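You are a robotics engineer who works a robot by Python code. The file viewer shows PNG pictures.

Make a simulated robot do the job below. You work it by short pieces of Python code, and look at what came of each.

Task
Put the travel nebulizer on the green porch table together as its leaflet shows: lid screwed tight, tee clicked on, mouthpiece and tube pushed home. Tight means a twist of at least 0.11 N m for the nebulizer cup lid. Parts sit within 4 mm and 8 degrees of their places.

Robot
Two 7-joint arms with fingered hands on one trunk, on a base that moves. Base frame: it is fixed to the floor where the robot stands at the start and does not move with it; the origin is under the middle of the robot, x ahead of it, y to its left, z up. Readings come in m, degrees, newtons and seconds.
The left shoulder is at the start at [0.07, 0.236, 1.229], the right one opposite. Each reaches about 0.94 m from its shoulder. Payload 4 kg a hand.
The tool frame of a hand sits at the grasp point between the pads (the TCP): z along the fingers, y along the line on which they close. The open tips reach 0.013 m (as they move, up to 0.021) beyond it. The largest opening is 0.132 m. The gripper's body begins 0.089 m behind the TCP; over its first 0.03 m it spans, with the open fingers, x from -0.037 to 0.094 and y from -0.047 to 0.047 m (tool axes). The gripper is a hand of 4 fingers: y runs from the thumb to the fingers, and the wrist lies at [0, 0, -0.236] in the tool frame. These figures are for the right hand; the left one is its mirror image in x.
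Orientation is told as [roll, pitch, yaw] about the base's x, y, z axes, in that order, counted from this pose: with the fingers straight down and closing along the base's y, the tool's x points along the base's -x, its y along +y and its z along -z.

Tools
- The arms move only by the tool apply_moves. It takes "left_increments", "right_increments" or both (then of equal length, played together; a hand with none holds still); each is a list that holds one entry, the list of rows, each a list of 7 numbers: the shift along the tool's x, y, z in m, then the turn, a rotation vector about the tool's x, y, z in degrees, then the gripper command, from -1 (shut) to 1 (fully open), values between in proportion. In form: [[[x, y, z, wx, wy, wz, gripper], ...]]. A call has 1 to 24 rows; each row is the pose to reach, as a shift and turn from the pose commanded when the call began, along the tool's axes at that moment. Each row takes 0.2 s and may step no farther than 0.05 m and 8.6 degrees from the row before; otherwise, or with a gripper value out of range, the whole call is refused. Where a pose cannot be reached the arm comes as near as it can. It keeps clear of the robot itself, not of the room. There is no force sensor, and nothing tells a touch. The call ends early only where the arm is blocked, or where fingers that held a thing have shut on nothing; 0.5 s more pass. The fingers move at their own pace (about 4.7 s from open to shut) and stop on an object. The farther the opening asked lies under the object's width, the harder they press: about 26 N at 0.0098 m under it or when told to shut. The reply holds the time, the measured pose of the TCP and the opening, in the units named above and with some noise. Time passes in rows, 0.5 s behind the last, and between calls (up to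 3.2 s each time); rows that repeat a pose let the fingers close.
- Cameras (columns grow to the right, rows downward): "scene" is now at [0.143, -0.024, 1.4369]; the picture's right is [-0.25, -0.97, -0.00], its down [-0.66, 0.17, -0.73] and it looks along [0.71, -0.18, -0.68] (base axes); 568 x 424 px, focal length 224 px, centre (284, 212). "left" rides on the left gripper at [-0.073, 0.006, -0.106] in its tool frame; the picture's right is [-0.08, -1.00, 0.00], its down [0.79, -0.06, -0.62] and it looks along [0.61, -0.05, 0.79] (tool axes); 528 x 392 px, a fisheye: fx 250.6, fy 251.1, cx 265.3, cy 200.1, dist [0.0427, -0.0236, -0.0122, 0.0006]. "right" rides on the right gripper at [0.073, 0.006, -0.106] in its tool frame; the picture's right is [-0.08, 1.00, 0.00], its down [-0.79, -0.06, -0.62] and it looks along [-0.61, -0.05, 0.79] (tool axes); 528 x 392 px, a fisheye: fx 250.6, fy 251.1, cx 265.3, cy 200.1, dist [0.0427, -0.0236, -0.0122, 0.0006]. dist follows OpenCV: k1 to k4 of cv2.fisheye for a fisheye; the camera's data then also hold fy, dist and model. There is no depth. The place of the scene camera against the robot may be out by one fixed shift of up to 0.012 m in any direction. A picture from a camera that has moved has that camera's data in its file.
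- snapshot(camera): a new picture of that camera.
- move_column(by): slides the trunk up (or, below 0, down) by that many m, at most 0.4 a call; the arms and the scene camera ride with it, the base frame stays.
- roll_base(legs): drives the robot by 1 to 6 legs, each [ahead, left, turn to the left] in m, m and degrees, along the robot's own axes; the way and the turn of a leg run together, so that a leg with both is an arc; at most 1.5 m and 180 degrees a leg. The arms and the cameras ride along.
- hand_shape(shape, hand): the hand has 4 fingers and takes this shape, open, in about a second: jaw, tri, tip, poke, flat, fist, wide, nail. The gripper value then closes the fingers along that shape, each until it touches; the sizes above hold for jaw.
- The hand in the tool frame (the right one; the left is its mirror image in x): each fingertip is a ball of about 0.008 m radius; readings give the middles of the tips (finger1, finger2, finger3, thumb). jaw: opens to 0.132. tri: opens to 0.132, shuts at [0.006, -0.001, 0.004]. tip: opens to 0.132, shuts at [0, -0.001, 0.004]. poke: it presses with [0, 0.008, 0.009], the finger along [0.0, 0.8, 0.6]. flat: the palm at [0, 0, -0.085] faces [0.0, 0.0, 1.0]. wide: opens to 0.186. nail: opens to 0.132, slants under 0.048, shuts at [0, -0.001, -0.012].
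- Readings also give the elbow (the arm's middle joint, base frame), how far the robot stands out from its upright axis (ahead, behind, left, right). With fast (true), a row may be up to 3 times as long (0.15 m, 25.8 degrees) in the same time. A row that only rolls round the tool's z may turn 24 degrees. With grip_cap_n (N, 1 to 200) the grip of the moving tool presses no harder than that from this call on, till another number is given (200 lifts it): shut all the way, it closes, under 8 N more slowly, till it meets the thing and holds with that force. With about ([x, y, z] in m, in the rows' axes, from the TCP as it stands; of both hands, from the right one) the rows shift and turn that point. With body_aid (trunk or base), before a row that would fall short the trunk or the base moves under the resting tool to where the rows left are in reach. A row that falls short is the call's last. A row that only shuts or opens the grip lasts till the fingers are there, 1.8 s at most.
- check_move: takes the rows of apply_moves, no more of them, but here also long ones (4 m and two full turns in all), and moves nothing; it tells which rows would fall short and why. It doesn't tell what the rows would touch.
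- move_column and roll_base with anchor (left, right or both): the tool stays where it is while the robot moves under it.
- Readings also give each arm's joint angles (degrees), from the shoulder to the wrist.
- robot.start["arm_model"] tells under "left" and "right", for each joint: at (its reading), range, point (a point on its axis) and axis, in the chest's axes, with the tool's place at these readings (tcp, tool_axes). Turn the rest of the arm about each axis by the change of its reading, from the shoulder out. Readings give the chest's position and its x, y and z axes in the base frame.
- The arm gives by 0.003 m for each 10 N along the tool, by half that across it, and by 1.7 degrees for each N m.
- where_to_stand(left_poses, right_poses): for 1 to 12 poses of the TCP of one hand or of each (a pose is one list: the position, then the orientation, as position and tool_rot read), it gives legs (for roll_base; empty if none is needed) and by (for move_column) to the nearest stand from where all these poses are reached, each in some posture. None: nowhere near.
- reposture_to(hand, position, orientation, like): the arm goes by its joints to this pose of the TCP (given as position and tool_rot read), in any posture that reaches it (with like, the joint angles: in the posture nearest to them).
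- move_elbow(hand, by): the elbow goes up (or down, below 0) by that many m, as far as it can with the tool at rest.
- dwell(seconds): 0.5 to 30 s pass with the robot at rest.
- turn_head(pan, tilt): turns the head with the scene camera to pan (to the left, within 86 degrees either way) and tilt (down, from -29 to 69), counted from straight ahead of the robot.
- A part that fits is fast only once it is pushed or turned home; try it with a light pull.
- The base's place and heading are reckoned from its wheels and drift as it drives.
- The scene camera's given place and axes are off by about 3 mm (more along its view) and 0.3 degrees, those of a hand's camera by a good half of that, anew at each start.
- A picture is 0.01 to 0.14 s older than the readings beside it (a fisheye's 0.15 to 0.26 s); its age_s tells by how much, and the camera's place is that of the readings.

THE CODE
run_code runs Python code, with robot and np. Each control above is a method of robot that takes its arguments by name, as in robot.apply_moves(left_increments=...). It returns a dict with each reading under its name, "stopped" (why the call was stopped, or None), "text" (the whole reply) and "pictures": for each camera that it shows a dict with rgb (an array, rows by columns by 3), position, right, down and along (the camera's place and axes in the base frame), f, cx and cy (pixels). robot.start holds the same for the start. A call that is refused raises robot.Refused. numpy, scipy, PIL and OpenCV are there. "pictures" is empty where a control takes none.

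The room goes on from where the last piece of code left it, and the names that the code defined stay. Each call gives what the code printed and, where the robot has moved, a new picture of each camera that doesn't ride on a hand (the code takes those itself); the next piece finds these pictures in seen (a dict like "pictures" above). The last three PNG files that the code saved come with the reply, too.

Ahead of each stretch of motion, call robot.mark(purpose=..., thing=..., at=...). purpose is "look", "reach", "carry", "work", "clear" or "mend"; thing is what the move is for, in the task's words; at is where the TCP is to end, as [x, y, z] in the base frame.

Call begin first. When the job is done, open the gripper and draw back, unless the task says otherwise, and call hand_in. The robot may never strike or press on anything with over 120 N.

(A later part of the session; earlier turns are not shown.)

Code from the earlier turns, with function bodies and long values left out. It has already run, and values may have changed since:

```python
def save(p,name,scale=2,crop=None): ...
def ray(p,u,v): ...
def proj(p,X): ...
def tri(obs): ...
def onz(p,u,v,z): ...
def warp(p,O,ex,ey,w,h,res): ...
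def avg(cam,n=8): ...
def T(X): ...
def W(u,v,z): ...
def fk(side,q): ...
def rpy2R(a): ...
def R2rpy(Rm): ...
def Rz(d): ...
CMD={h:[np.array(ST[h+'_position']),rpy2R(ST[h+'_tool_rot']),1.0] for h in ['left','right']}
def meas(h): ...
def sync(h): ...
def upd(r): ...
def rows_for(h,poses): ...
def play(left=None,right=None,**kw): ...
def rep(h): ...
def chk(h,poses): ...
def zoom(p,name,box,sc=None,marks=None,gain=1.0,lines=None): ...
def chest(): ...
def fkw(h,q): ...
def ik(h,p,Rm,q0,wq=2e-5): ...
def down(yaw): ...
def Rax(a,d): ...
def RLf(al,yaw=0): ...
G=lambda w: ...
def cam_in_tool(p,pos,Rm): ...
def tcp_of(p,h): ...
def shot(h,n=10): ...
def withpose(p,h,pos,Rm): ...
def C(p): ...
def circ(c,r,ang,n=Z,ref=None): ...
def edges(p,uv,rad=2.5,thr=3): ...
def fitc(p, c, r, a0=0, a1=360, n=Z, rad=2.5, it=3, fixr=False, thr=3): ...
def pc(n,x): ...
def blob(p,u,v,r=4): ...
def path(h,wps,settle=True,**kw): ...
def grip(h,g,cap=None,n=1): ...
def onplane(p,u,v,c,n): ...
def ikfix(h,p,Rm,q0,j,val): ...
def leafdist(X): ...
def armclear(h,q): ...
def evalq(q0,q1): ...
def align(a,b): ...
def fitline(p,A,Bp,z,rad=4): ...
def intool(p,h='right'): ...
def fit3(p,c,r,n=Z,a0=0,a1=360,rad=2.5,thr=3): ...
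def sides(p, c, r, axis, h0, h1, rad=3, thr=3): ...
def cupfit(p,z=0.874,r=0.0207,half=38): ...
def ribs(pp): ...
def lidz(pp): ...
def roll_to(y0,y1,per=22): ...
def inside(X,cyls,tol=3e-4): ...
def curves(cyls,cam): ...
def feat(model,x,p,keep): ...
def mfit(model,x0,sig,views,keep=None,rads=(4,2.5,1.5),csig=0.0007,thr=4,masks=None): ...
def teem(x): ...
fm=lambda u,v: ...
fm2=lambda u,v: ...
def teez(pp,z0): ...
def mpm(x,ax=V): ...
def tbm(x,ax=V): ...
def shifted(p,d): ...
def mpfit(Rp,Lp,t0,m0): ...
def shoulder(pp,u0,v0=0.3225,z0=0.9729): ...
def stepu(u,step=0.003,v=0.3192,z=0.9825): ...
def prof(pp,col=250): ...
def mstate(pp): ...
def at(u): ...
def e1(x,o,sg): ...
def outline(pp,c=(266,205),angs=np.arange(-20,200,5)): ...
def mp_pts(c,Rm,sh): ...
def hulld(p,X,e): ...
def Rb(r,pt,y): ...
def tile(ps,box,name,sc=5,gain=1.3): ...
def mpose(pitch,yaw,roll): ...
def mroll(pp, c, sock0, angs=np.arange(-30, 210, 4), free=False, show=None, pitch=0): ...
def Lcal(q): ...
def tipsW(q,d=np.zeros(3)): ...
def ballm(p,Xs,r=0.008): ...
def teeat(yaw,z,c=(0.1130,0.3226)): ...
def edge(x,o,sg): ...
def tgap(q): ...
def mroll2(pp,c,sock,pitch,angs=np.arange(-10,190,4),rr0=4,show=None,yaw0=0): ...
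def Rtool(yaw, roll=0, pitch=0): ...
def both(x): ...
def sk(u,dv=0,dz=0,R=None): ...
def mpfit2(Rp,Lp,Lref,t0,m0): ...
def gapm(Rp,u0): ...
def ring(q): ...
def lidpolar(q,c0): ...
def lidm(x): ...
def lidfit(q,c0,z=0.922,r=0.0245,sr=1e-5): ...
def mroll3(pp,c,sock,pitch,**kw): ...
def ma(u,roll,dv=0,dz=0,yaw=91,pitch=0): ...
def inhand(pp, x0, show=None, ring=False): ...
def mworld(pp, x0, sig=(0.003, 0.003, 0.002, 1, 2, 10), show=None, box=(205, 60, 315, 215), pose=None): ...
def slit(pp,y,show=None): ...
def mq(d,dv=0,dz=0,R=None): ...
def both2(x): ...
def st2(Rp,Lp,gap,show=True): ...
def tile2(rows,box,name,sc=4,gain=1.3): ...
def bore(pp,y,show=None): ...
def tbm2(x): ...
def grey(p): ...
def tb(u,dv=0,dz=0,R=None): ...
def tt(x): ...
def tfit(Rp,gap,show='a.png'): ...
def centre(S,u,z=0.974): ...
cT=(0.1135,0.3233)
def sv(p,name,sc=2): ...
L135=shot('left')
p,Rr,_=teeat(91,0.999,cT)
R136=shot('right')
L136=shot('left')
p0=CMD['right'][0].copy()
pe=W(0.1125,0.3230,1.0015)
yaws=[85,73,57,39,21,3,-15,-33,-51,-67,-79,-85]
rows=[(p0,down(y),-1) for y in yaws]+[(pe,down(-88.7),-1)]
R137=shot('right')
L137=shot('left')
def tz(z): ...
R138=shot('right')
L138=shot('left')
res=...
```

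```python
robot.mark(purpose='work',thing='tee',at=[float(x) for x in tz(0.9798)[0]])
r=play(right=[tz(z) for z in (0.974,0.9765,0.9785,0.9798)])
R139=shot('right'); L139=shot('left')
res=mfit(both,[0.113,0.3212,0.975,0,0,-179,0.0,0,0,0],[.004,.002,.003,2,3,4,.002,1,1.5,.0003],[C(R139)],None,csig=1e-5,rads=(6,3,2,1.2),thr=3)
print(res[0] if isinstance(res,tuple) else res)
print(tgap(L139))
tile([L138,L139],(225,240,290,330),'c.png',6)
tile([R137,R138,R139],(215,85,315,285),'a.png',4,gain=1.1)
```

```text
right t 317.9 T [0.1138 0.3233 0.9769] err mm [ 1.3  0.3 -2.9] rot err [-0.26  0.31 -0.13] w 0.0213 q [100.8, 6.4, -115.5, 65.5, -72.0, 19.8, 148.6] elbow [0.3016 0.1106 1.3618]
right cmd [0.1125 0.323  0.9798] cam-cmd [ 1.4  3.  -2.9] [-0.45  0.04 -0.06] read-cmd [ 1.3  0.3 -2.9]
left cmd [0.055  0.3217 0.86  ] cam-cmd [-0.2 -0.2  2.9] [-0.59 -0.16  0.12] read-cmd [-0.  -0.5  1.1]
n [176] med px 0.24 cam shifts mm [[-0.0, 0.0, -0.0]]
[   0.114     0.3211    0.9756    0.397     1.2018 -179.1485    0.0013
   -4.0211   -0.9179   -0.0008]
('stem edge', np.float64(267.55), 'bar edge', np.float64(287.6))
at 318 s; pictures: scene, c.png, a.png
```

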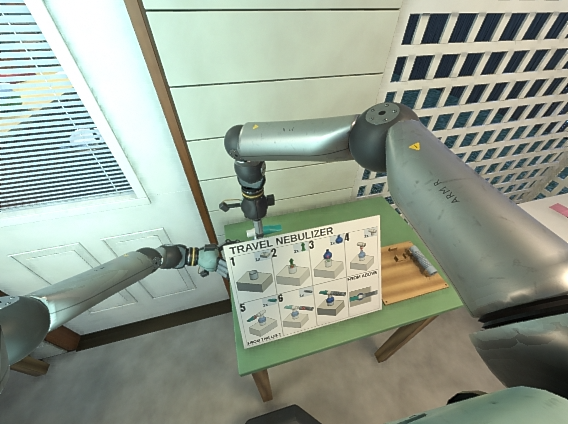

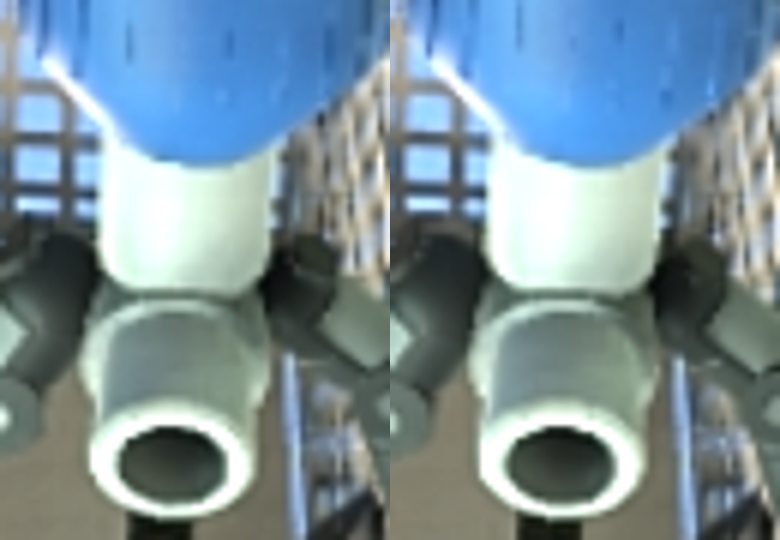

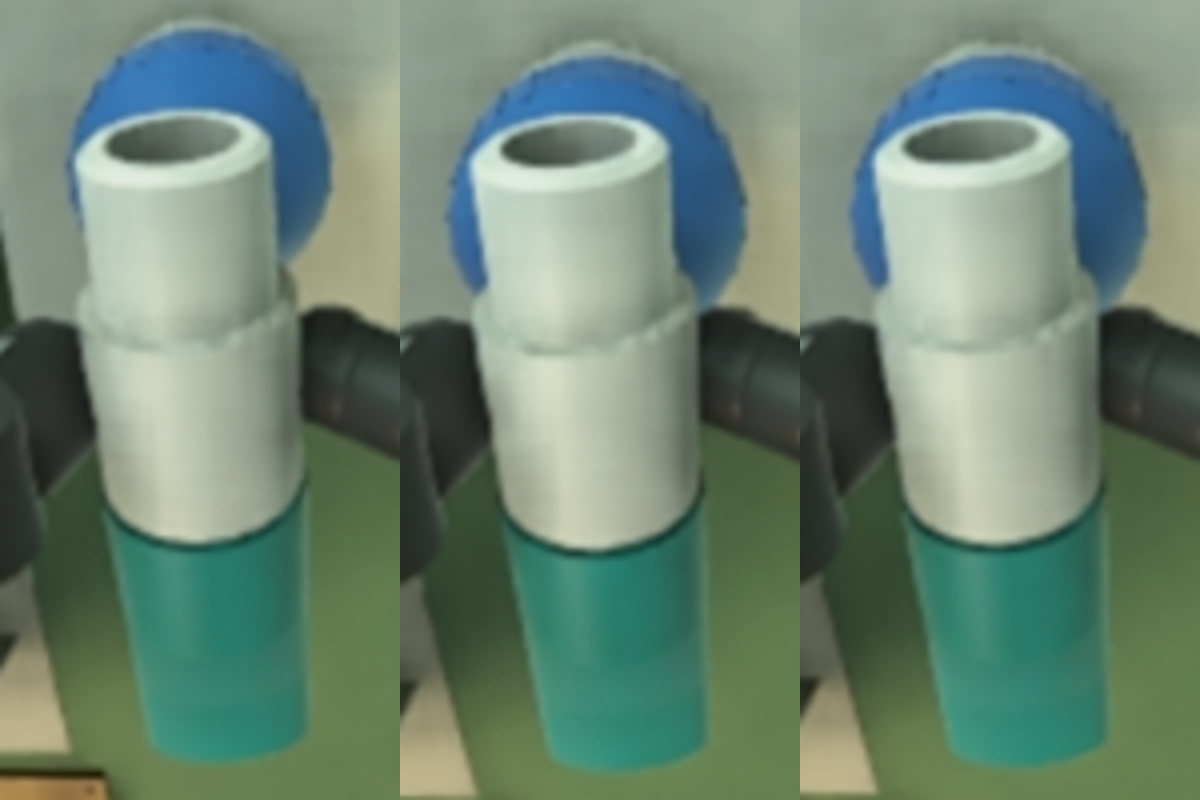

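```python
Rm_=down(-88.9)
pg=W(0.1385,0.3236,0.9785)
robot.mark(purpose='reach',thing='mouthpiece',at=[float(x) for x in pg])
pn=W(0.1130,0.3233,0.9775)
g=G(0.034)
rows=[(pn,down(-88.7),-1),(pn,down(-88.7),g)]+[(pn+(pg-pn)*s,Rm_,g) for s in (0.2,0.5,0.8,1.0)]
r=play(right=rows)
R140=shot('right'); L140=shot('left')
res=mfit(both,[0.113,0.3212,0.9738,0,0,-179,0.0,0,0,0],[.004,.002,.003,2,3,4,.002,1,1.5,.0003],[C(R140)],None,csig=1e-5,rads=(6,3,2,1.2),thr=3)
print(res[0] if isinstance(res,tuple) else res)
print([np.round(T(x),4) for x in tipsW(R140)])
print(tgap(L140))
sv(R140,'a.png'); tile([L139,L140],(185,240,330,350),'c.png',4)
```

```text
right t 320.4 T [0.1385 0.3239 0.9793] err mm [-0.   0.3  0.8] rot err [-0.18  0.37  0.07] w 0.0347 q [102.0, 9.8, -117.1, 68.4, -70.6, 20.3, 148.0] elbow [0.3221 0.1085 1.3656]
right cmd [0.1385 0.3236 0.9785] cam-cmd [ 0.9  2.5 -1.2] [-0.52  0.31  0.1 ] read-cmd [-0.   0.3  0.8]
left cmd [0.055  0.3217 0.86  ] cam-cmd [-0.2 -0.2  2.9] [-0.59 -0.18  0.12] read-cmd [-0.  -0.5  1.1]
n [171] med px 0.31 cam shifts mm [[-0.0, 0.0, 0.0]]
[   0.1154    0.3209    0.9734   -0.3128   -0.0036 -179.392     0.0003
   -1.3552   -0.648    -0.0003]
[array([0.1138, 0.4242, 0.9886]), array([0.1383, 0.3485, 0.9737]), array([0.1597, 0.4234, 0.9873]), array([0.1394, 0.2965, 0.9751])]
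('stem edge', np.float64(267.4), 'bar edge', np.float64(287.6))
at 320 s; pictures: scene, a.png, c.png
```

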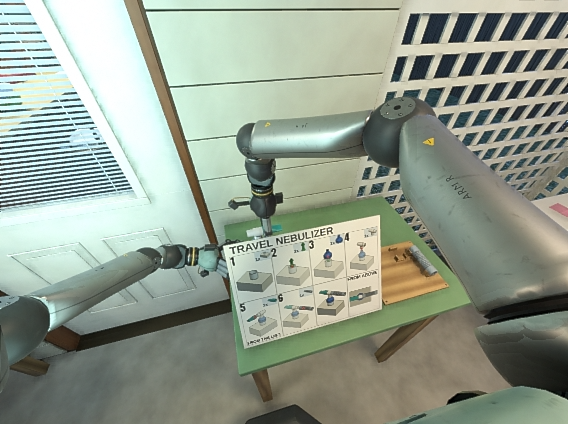

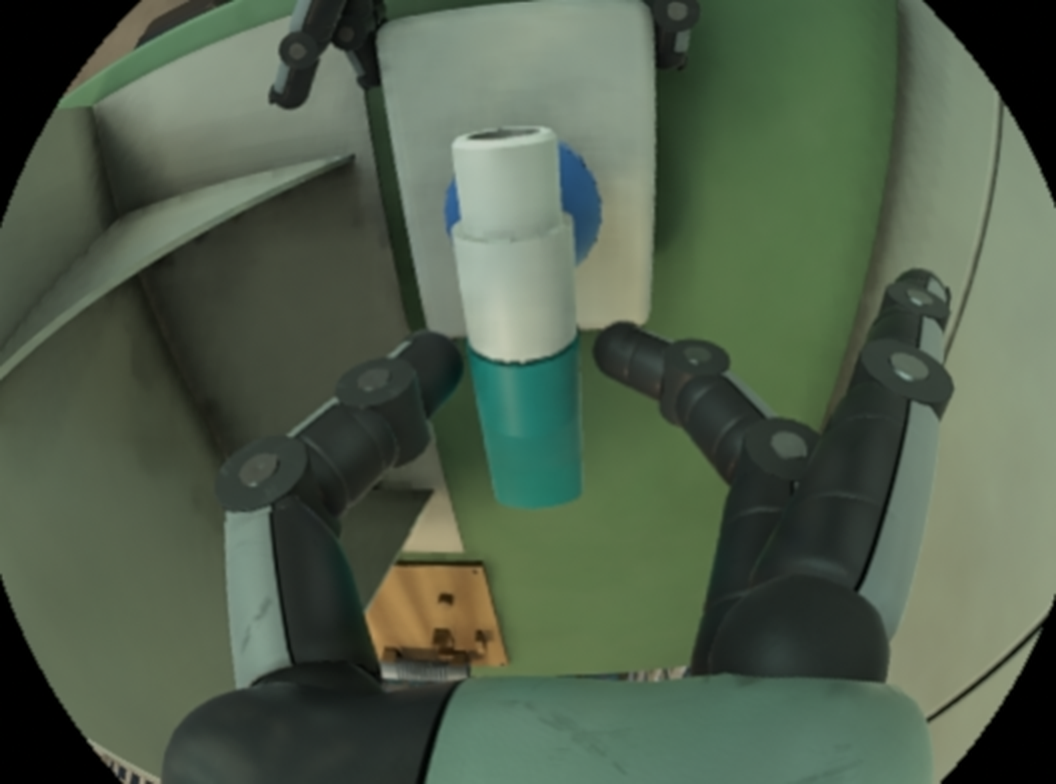

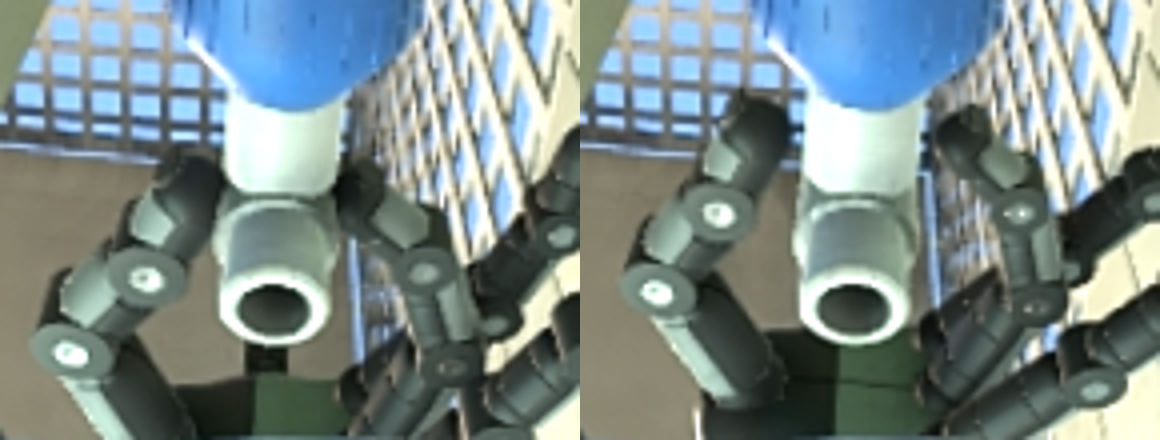

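```python
pg=W(0.1405,0.3232,0.978); Rm_=down(-89.2)
robot.mark(purpose='reach',thing='mouthpiece',at=[float(x) for x in pg])
r=play(right=[(pg,Rm_,g),(pg,Rm_,-1)],grip_cap_n=10)
R141=shot('right'); L141=shot('left')
res=mfit(both,[0.114,0.3212,0.9738,0,0,-179,0.0,0,0,0],[.004,.002,.003,2,3,4,.002,1,1.5,.0003],[C(R141)],None,csig=1e-5,rads=(6,3,2,1.2),thr=3)
print(res[0] if isinstance(res,tuple) else res)
print([np.round(T(x),4) for x in tipsW(R141)])
print(tgap(L141))
sv(R141,'a.png'); tile([L140,L141],(185,240,330,350),'c.png',4)
tile([R140,R141],(205,55,320,265),'b.png',4,gain=1.1)
```

```text
right t 322.5 T [0.141  0.3233 0.9788] err mm [0.5 0.1 0.8] rot err [-0.16  0.51 -0.03] w 0.0246 q [101.9, 10.0, -117.0, 68.4, -70.7, 20.2, 148.3] elbow [0.3242 0.104  1.3663]
right cmd [0.1405 0.3232 0.978 ] cam-cmd [-0.2  1.6 -1.5] [-0.54  0.24 -0.06] read-cmd [0.5 0.1 0.8]
left cmd [0.055  0.3217 0.86  ] cam-cmd [-0.2 -0.2  2.9] [-0.59 -0.18  0.12] read-cmd [-0.  -0.5  1.2]
n [163] med px 0.25 cam shifts mm [[-0.0, 0.0, 0.0]]
[   0.1141    0.3208    0.9735    1.5588    0.028  -178.816     0.0003
   -3.0833    0.2655    0.0001]
[array([0.1166, 0.4076, 0.9769]), array([0.1404, 0.3421, 0.9733]), array([0.1621, 0.4095, 0.9779]), array([0.1403, 0.3015, 0.9749])]
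('stem edge', np.float64(267.4), 'bar edge', np.float64(287.6))
at 323 s; pictures: scene, a.png, c.png, b.png
```

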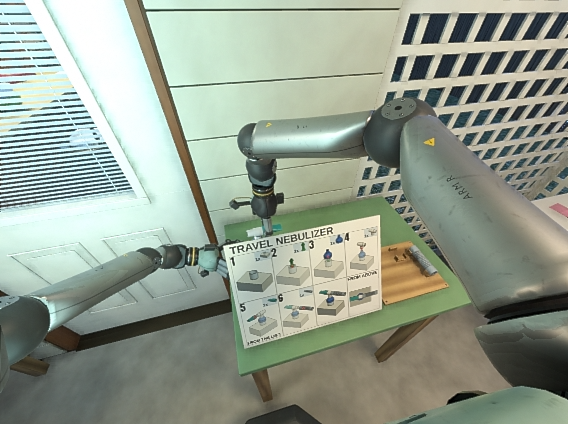

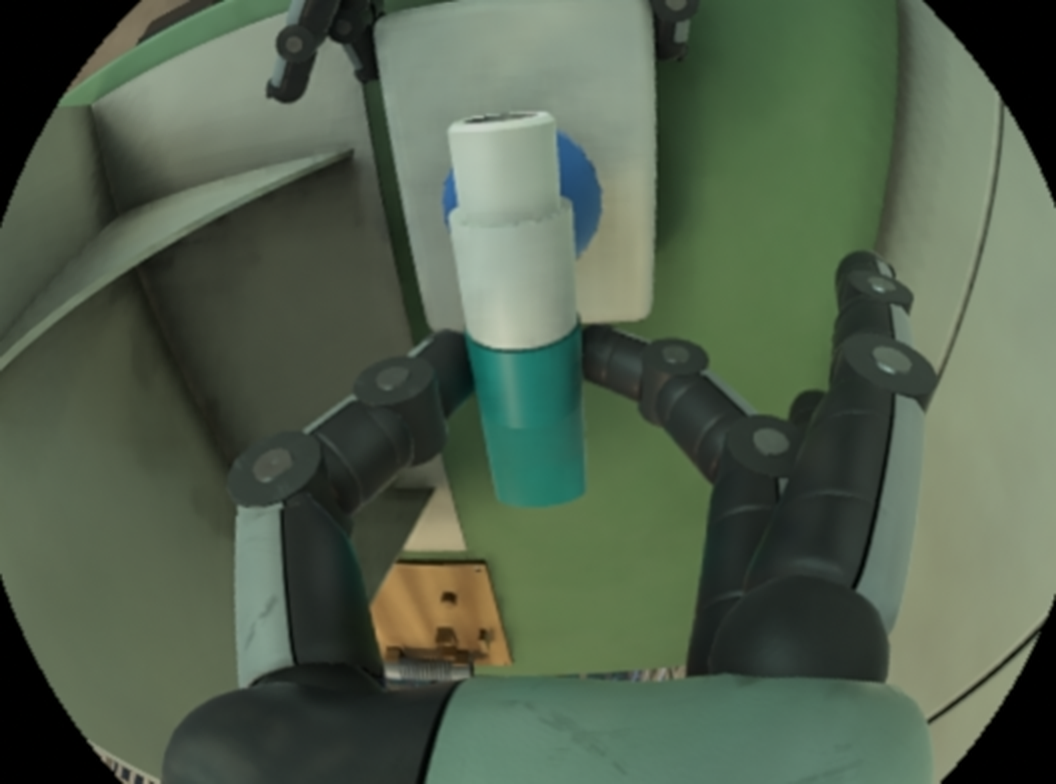

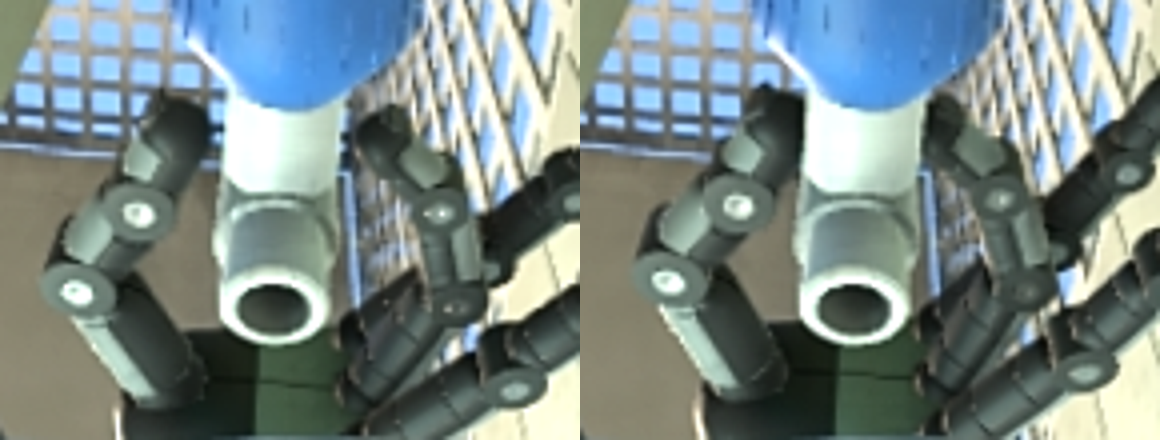

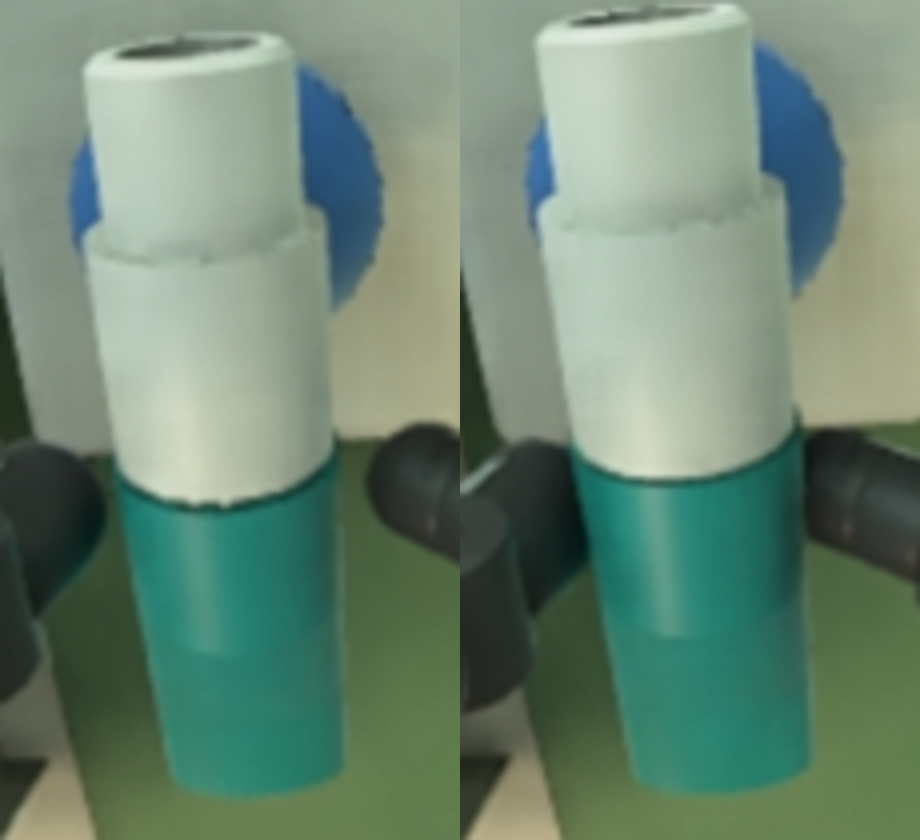

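```python
def mo(u): return (W(u,0.3232+(u-0.1405)*np.tan(np.radians(1.0)),0.978),Rm_,-1)
robot.mark(purpose='mend',thing='mouthpiece',at=[float(x) for x in mo(0.170)[0]])
r=play(right=[mo(u) for u in (0.1415,0.1435,0.146,0.149,0.152,0.155,0.158,0.161,0.1645,0.168,0.170)])
R142=shot('right'); L142=shot('left')
print(tgap(L142))
sv(R142,'a.png'); tile([L141,L142],(185,220,330,350),'c.png',4)
import types
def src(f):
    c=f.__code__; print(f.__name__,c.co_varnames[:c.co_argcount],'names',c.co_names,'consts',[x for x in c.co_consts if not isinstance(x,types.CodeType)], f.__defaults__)
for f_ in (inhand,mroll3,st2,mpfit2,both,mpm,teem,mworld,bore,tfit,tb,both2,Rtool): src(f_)
```

```text
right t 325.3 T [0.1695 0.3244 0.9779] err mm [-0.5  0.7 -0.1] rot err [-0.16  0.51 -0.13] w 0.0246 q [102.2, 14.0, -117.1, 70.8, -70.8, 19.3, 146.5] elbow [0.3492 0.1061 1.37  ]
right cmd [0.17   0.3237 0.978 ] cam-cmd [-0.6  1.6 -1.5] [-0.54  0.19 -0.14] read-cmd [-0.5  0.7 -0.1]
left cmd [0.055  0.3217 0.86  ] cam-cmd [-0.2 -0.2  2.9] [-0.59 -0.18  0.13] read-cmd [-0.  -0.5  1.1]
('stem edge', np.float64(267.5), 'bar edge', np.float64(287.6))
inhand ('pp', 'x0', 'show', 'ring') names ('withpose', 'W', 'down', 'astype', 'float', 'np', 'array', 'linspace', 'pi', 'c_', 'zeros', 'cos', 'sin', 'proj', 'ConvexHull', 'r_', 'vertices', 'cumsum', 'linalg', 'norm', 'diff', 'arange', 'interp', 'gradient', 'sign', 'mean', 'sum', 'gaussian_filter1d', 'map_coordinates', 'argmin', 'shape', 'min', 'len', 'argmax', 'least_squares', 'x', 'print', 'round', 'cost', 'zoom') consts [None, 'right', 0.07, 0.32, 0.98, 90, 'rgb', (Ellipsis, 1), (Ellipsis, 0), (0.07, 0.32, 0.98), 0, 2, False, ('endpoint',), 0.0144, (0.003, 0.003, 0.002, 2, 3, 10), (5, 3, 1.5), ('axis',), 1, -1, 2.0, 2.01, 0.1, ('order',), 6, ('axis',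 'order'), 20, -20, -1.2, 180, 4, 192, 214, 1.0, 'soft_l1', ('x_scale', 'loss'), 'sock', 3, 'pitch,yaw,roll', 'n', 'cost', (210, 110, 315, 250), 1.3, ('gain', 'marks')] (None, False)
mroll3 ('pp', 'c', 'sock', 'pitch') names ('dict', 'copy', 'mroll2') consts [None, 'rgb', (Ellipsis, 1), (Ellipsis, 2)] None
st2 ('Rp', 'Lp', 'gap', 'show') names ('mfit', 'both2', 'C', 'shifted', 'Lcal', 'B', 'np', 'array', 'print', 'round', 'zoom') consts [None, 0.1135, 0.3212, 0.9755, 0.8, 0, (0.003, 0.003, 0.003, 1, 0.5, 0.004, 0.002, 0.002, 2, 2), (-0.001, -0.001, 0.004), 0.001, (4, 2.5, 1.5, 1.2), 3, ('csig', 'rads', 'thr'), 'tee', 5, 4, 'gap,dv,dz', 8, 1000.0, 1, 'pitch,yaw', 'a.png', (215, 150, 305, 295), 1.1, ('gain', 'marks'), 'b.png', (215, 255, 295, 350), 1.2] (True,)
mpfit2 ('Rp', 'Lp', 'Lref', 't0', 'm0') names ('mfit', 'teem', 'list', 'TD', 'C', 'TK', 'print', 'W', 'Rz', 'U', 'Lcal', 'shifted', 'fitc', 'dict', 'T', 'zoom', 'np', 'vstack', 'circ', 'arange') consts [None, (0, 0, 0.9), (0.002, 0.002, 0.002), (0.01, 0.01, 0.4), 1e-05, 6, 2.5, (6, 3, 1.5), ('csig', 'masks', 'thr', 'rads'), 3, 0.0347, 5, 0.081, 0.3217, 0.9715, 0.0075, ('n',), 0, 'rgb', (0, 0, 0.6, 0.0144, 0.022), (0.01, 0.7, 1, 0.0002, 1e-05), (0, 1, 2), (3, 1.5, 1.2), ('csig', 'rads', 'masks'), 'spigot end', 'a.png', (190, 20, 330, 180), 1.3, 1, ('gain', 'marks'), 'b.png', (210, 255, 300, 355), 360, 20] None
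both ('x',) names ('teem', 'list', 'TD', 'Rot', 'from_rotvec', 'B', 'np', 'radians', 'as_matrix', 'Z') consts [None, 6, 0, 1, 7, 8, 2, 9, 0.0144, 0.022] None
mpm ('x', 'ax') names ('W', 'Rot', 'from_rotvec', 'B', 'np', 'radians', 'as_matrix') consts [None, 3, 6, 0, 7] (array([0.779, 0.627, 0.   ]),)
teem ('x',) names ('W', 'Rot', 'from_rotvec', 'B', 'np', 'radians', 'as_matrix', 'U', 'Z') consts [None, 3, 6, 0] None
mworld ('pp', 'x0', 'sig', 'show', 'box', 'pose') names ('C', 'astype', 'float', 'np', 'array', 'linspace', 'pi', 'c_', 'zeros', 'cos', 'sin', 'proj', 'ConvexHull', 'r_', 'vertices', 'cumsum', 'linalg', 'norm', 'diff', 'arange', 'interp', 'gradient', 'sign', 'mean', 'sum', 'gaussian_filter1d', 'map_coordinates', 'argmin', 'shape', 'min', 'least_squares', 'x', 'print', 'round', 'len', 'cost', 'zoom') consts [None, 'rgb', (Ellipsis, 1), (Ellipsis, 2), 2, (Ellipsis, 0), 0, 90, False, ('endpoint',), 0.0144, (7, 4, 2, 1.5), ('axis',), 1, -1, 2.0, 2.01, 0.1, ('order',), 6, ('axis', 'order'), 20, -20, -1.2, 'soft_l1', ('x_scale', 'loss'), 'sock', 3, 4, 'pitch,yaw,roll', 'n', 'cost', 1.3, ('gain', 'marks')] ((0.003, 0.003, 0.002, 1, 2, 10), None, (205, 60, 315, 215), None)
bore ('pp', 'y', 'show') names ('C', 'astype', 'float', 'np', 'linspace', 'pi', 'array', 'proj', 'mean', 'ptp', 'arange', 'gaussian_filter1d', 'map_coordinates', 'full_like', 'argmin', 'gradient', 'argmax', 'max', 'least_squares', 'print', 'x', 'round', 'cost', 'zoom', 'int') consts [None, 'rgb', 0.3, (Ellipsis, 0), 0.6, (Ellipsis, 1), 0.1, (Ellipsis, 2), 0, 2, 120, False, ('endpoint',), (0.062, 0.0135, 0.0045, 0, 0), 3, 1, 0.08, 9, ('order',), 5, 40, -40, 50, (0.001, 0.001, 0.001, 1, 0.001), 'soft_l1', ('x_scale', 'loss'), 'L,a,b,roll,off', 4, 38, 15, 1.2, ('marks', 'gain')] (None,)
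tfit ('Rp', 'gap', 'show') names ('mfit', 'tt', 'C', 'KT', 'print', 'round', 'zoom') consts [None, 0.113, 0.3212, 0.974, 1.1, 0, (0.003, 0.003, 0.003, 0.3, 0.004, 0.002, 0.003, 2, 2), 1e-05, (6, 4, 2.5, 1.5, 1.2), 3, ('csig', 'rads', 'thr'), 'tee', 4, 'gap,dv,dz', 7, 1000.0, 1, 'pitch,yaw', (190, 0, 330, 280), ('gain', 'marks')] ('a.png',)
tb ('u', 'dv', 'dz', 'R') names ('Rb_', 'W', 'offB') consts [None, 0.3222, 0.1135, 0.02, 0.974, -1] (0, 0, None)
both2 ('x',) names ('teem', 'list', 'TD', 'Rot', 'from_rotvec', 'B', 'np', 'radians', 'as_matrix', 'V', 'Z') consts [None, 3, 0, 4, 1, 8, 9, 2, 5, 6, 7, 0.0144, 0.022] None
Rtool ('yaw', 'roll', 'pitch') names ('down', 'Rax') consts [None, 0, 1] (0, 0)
at 325 s; pictures: scene, a.png, c.png
```

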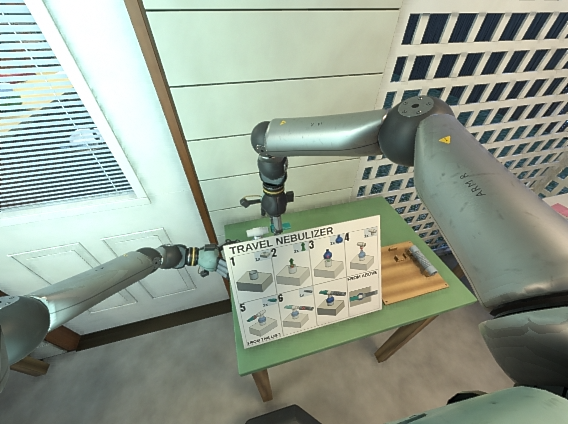

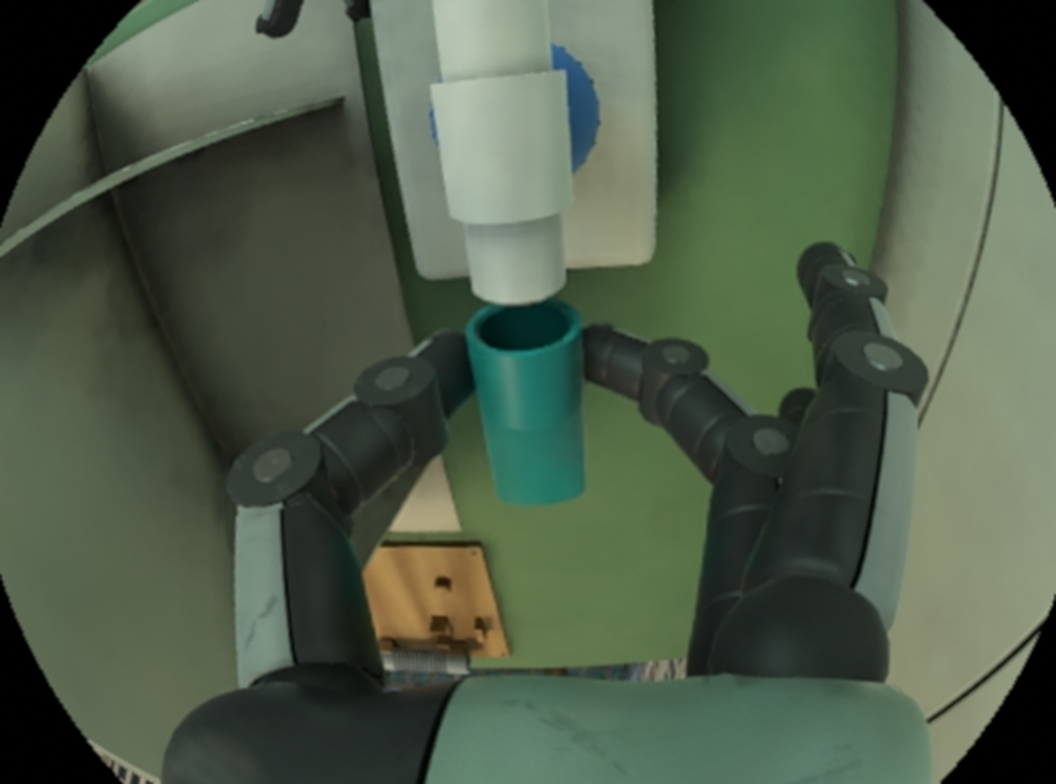

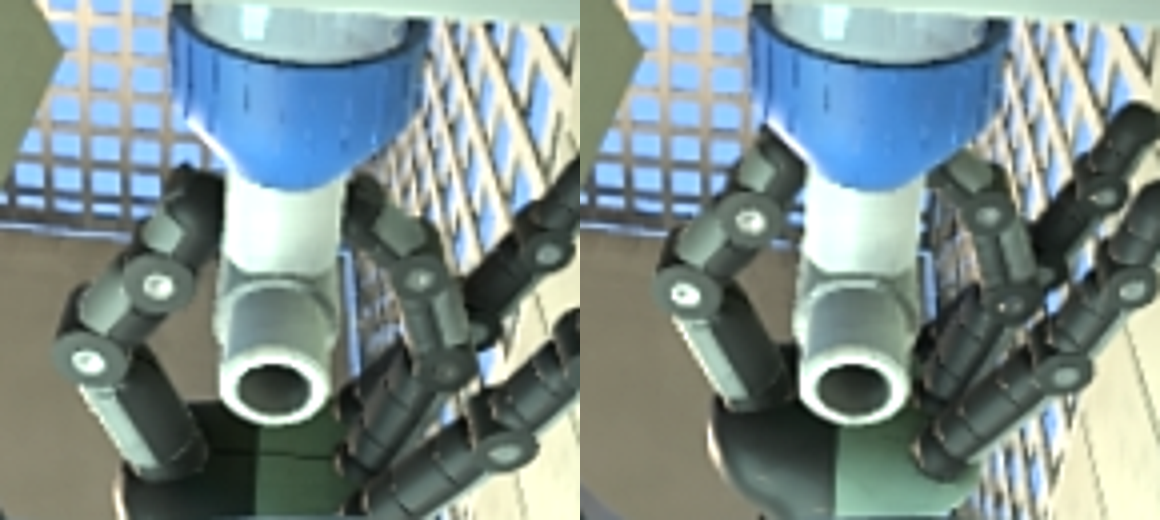

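```python
y=inhand(R142,[0.0135,0.002,-0.0045,0,0,0],show='a.png',ring=True)
y2=inhand(R142,[0.0135,0.002,-0.0045,0,0,0],show='b.png',ring=False)
print(y,y2)
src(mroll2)
# arc
c0=np.array([0.1135,0.3225])
def arc(s):
    a=np.radians(1.2+180*s); rad=0.0565+0.004*np.sin(np.pi*s)
    return (W(c0[0]+rad*np.cos(a),c0[1]+rad*np.sin(a)-0.0012*s,0.978+0.006*np.sin(np.pi*s)+0.001*s),down(-89.2+180*s),-1)
ss=np.linspace(0,1,23)[1:]
rows=[arc(s) for s in ss]
print(T(rows[-1][0]))
print(chk('right',rows))
```

```text
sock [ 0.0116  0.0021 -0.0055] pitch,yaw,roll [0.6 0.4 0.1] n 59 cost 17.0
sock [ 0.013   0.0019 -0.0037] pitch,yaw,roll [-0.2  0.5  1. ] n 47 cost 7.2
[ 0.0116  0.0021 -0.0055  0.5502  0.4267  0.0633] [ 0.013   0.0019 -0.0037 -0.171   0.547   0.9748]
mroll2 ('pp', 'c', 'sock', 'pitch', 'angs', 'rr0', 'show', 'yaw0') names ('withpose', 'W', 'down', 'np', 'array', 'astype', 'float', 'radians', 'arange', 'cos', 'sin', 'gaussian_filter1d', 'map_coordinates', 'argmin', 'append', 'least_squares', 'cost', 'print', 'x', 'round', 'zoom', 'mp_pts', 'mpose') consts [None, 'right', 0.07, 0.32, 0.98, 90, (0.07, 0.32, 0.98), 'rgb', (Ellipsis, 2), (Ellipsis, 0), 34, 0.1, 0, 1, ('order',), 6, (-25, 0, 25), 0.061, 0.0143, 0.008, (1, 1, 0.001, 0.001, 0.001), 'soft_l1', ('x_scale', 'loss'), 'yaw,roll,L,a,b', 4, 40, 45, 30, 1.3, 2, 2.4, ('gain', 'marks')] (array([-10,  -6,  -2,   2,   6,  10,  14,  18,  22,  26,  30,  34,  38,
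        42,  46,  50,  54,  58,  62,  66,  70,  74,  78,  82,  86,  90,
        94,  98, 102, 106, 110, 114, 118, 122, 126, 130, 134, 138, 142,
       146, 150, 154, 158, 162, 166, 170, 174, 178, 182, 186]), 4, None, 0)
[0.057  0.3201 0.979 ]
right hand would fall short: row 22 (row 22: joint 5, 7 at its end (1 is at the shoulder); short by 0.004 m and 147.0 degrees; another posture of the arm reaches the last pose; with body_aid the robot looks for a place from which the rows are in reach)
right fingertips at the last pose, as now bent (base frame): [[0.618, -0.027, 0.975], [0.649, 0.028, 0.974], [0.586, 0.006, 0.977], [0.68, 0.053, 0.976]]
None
at 325 s; pictures: scene, a.png, b.png
```

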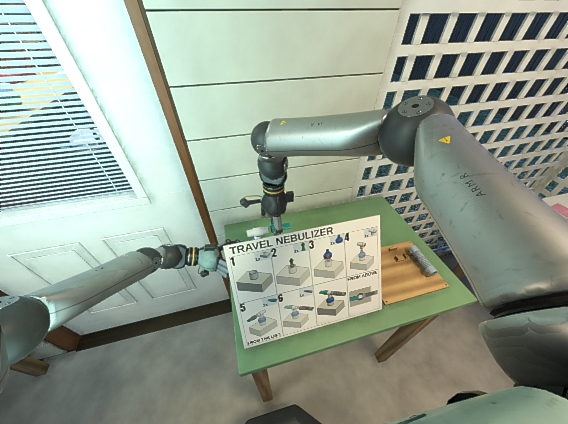

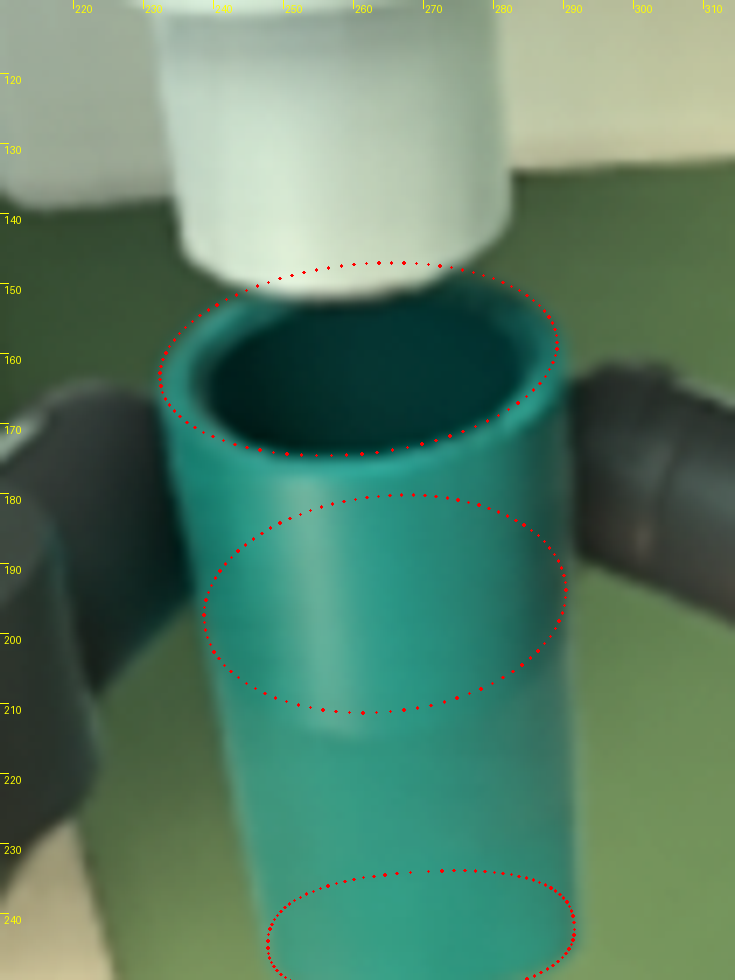

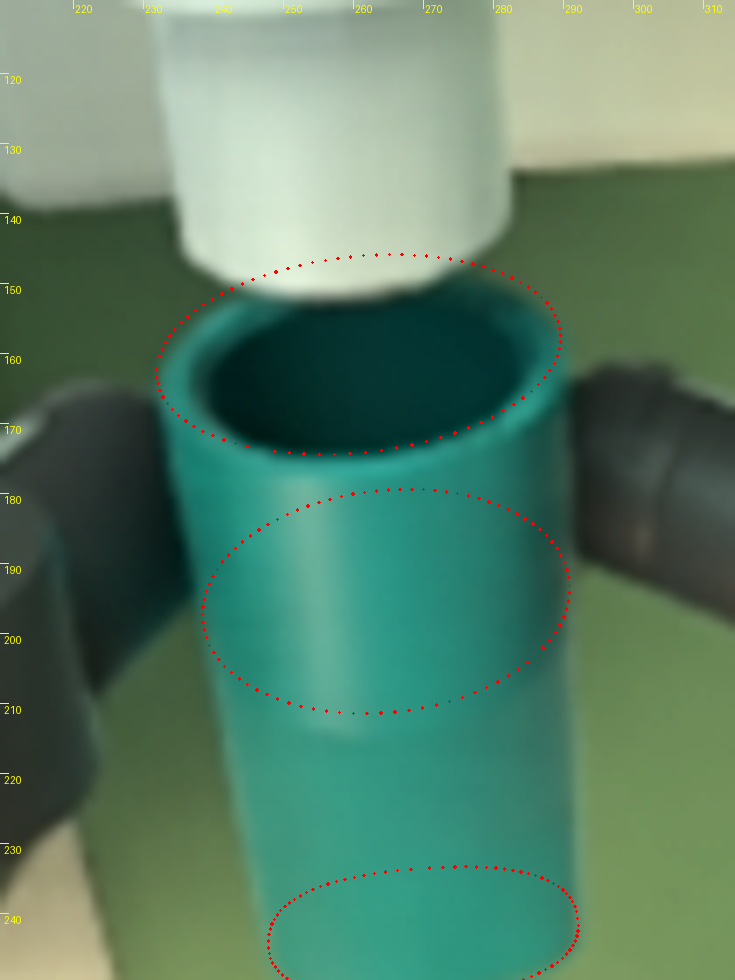

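```python
try:
    mroll3(R142,(269,242),np.array([0.0115,0.002,-0.0045]),0.2)
except Exception as e: print('mroll3',e)
def arc(s):
    a=np.radians(1.2+180*s); rad=0.0565+0.004*np.sin(np.pi*s)
    return (W(c0[0]+rad*np.cos(a)+0.002*s,c0[1]+rad*np.sin(a)-0.0009*s,0.978+0.006*np.sin(np.pi*s)+0.001*s),down(-89.2+179.6*s),-1)
w=np.array([0.45,0.8]+[1]*20+[0.8,0.45]); ss=np.cumsum(w)/w.sum()
rows=[arc(s) for s in ss]
print(T(rows[-1][0]),179.6/w.sum())
import io,contextlib
buf=io.StringIO()
with contextlib.redirect_stdout(buf): chk('right',rows)
print(buf.getvalue())
if 'would fall short' not in buf.getvalue():
    robot.mark(purpose='carry',thing='mouthpiece',at=[float(x) for x in rows[-1][0]])
    r=play(right=rows)
    R143=shot('right'); L143=shot('left')
    sv(R143,'a.png'); sv(L143,'b.png')
```

```text
yaw,roll,L,a,b [ 0.3648 -0.014   0.0606  0.0143  0.0076] 8.4
[0.059  0.3204 0.979 ] 7.982222222222222
every row is in reach
right fingertips at the last pose, as now bent (base frame): [[0.619, -0.028, 0.975], [0.65, 0.027, 0.974], [0.587, 0.005, 0.977], [0.681, 0.052, 0.976]]

right t 330.3 T [0.0595 0.3219 0.9796] err mm [0.5 1.5 0.6] rot err [-0.17  0.37 -0.23] w 0.0246 q [106.1, -4.0, -128.0, 63.1, -60.7, 31.6, -20.2] elbow [0.2426 0.1044 1.3862]
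right cmd [0.059  0.3204 0.979 ] cam-cmd [0.3 1.9 0.6] [-0.42  0.1  -0.08] read-cmd [0.5 1.5 0.6]
left cmd [0.055  0.3217 0.86  ] cam-cmd [-0.2 -0.2  2.9] [-0.59 -0.21  0.12] read-cmd [-0.1 -0.5  1.1]
at 330 s; pictures: scene, a.png, b.png
```

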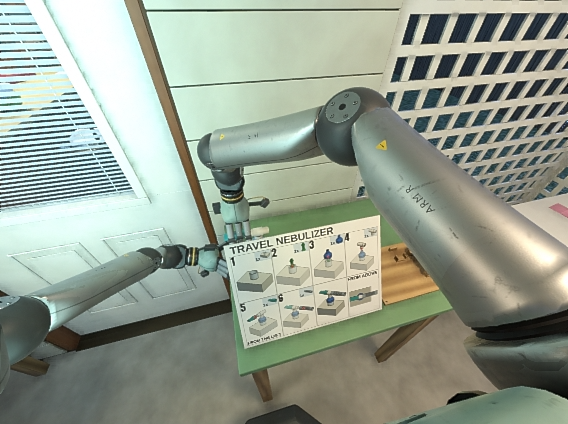

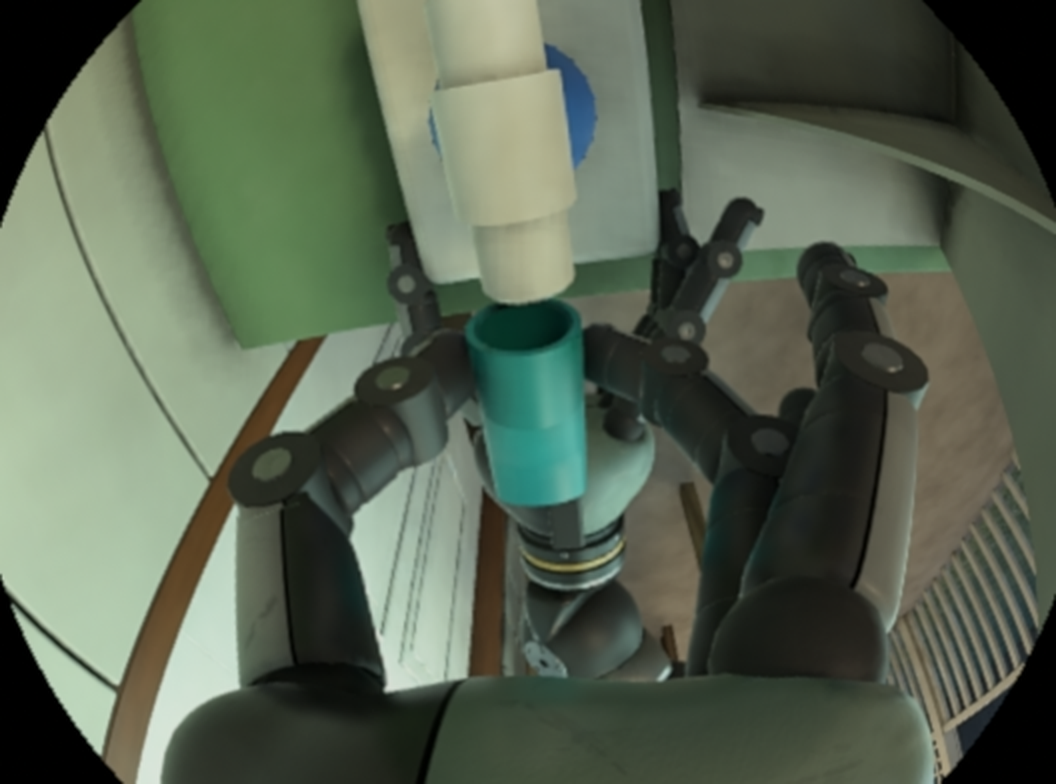

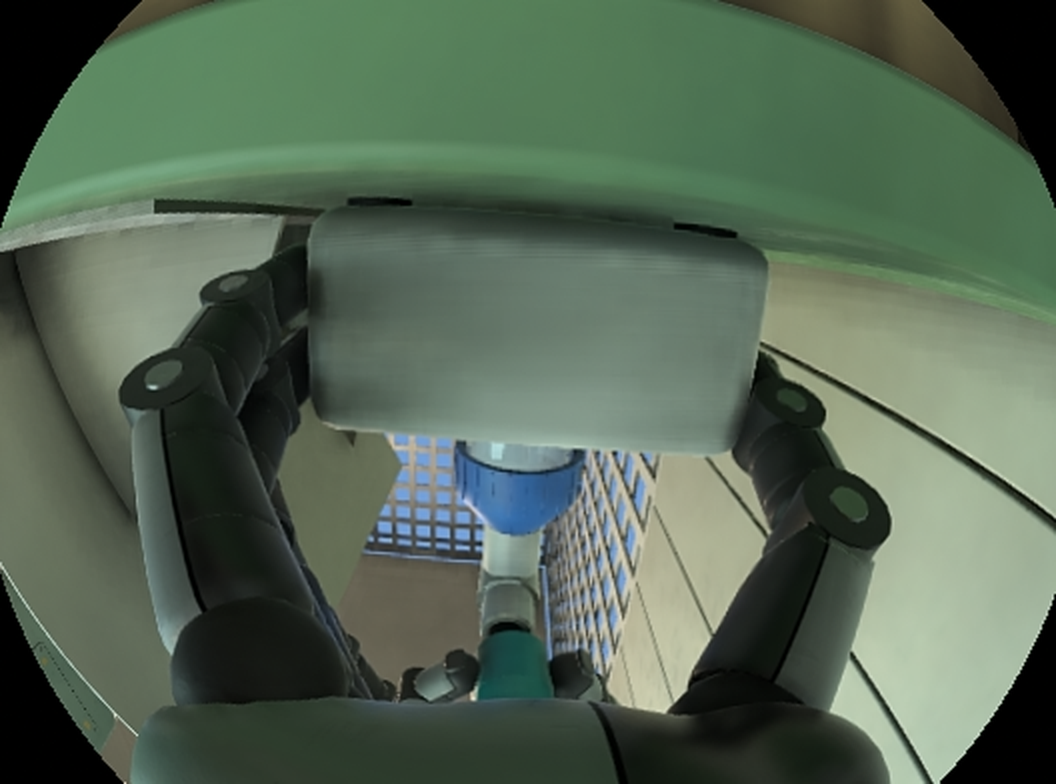

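```python
Rm_=down(90.4)
def mi(u,dv=0,dz=0,R=None): return (W(u,0.3204+(u-0.059)*np.tan(np.radians(1.0))+dv,0.979+dz),Rm_ if R is None else R,-1)
robot.mark(purpose='carry',thing='mouthpiece',at=[float(x) for x in mi(0.064)[0]])
r=play(right=[mi(0.0615),mi(0.064)])
R144=shot('right'); L144=shot('left')
x=st2(R144,L144,0.0245)
print(tgap(L144))
sv(R144,'c.png')
```

```text
right t 331.2 T [0.0638 0.3219 0.98  ] err mm [-0.2  1.4  1. ] rot err [-0.24  0.45 -0.33] w 0.0246 q [106.3, -3.2, -127.9, 63.9, -60.7, 31.3, -20.2] elbow [0.2427 0.1063 1.3888]
right cmd [0.064  0.3205 0.979 ] cam-cmd [1.2 0.4 0.3] [-0.51  0.08 -0.26] read-cmd [-0.2  1.4  1. ]
left cmd [0.055  0.3217 0.86  ] cam-cmd [-0.2 -0.2  2.9] [-0.59 -0.21  0.11] read-cmd [-0.1 -0.5  1.2]
n [184, 127] med px 0.30 cam shifts mm [[1.6, -0.4, 3.0], [-2.4, -0.2, -1.9]]
tee [0.1158 0.3231 0.9749 1.1592 1.079 ] gap,dv,dz [23.6 -0.3  3.8] pitch,yaw [2.3 0.4]
('stem edge', np.float64(267.4), 'bar edge', np.float64(287.55))
at 331 s; pictures: scene, a.png, b.png, c.png
```

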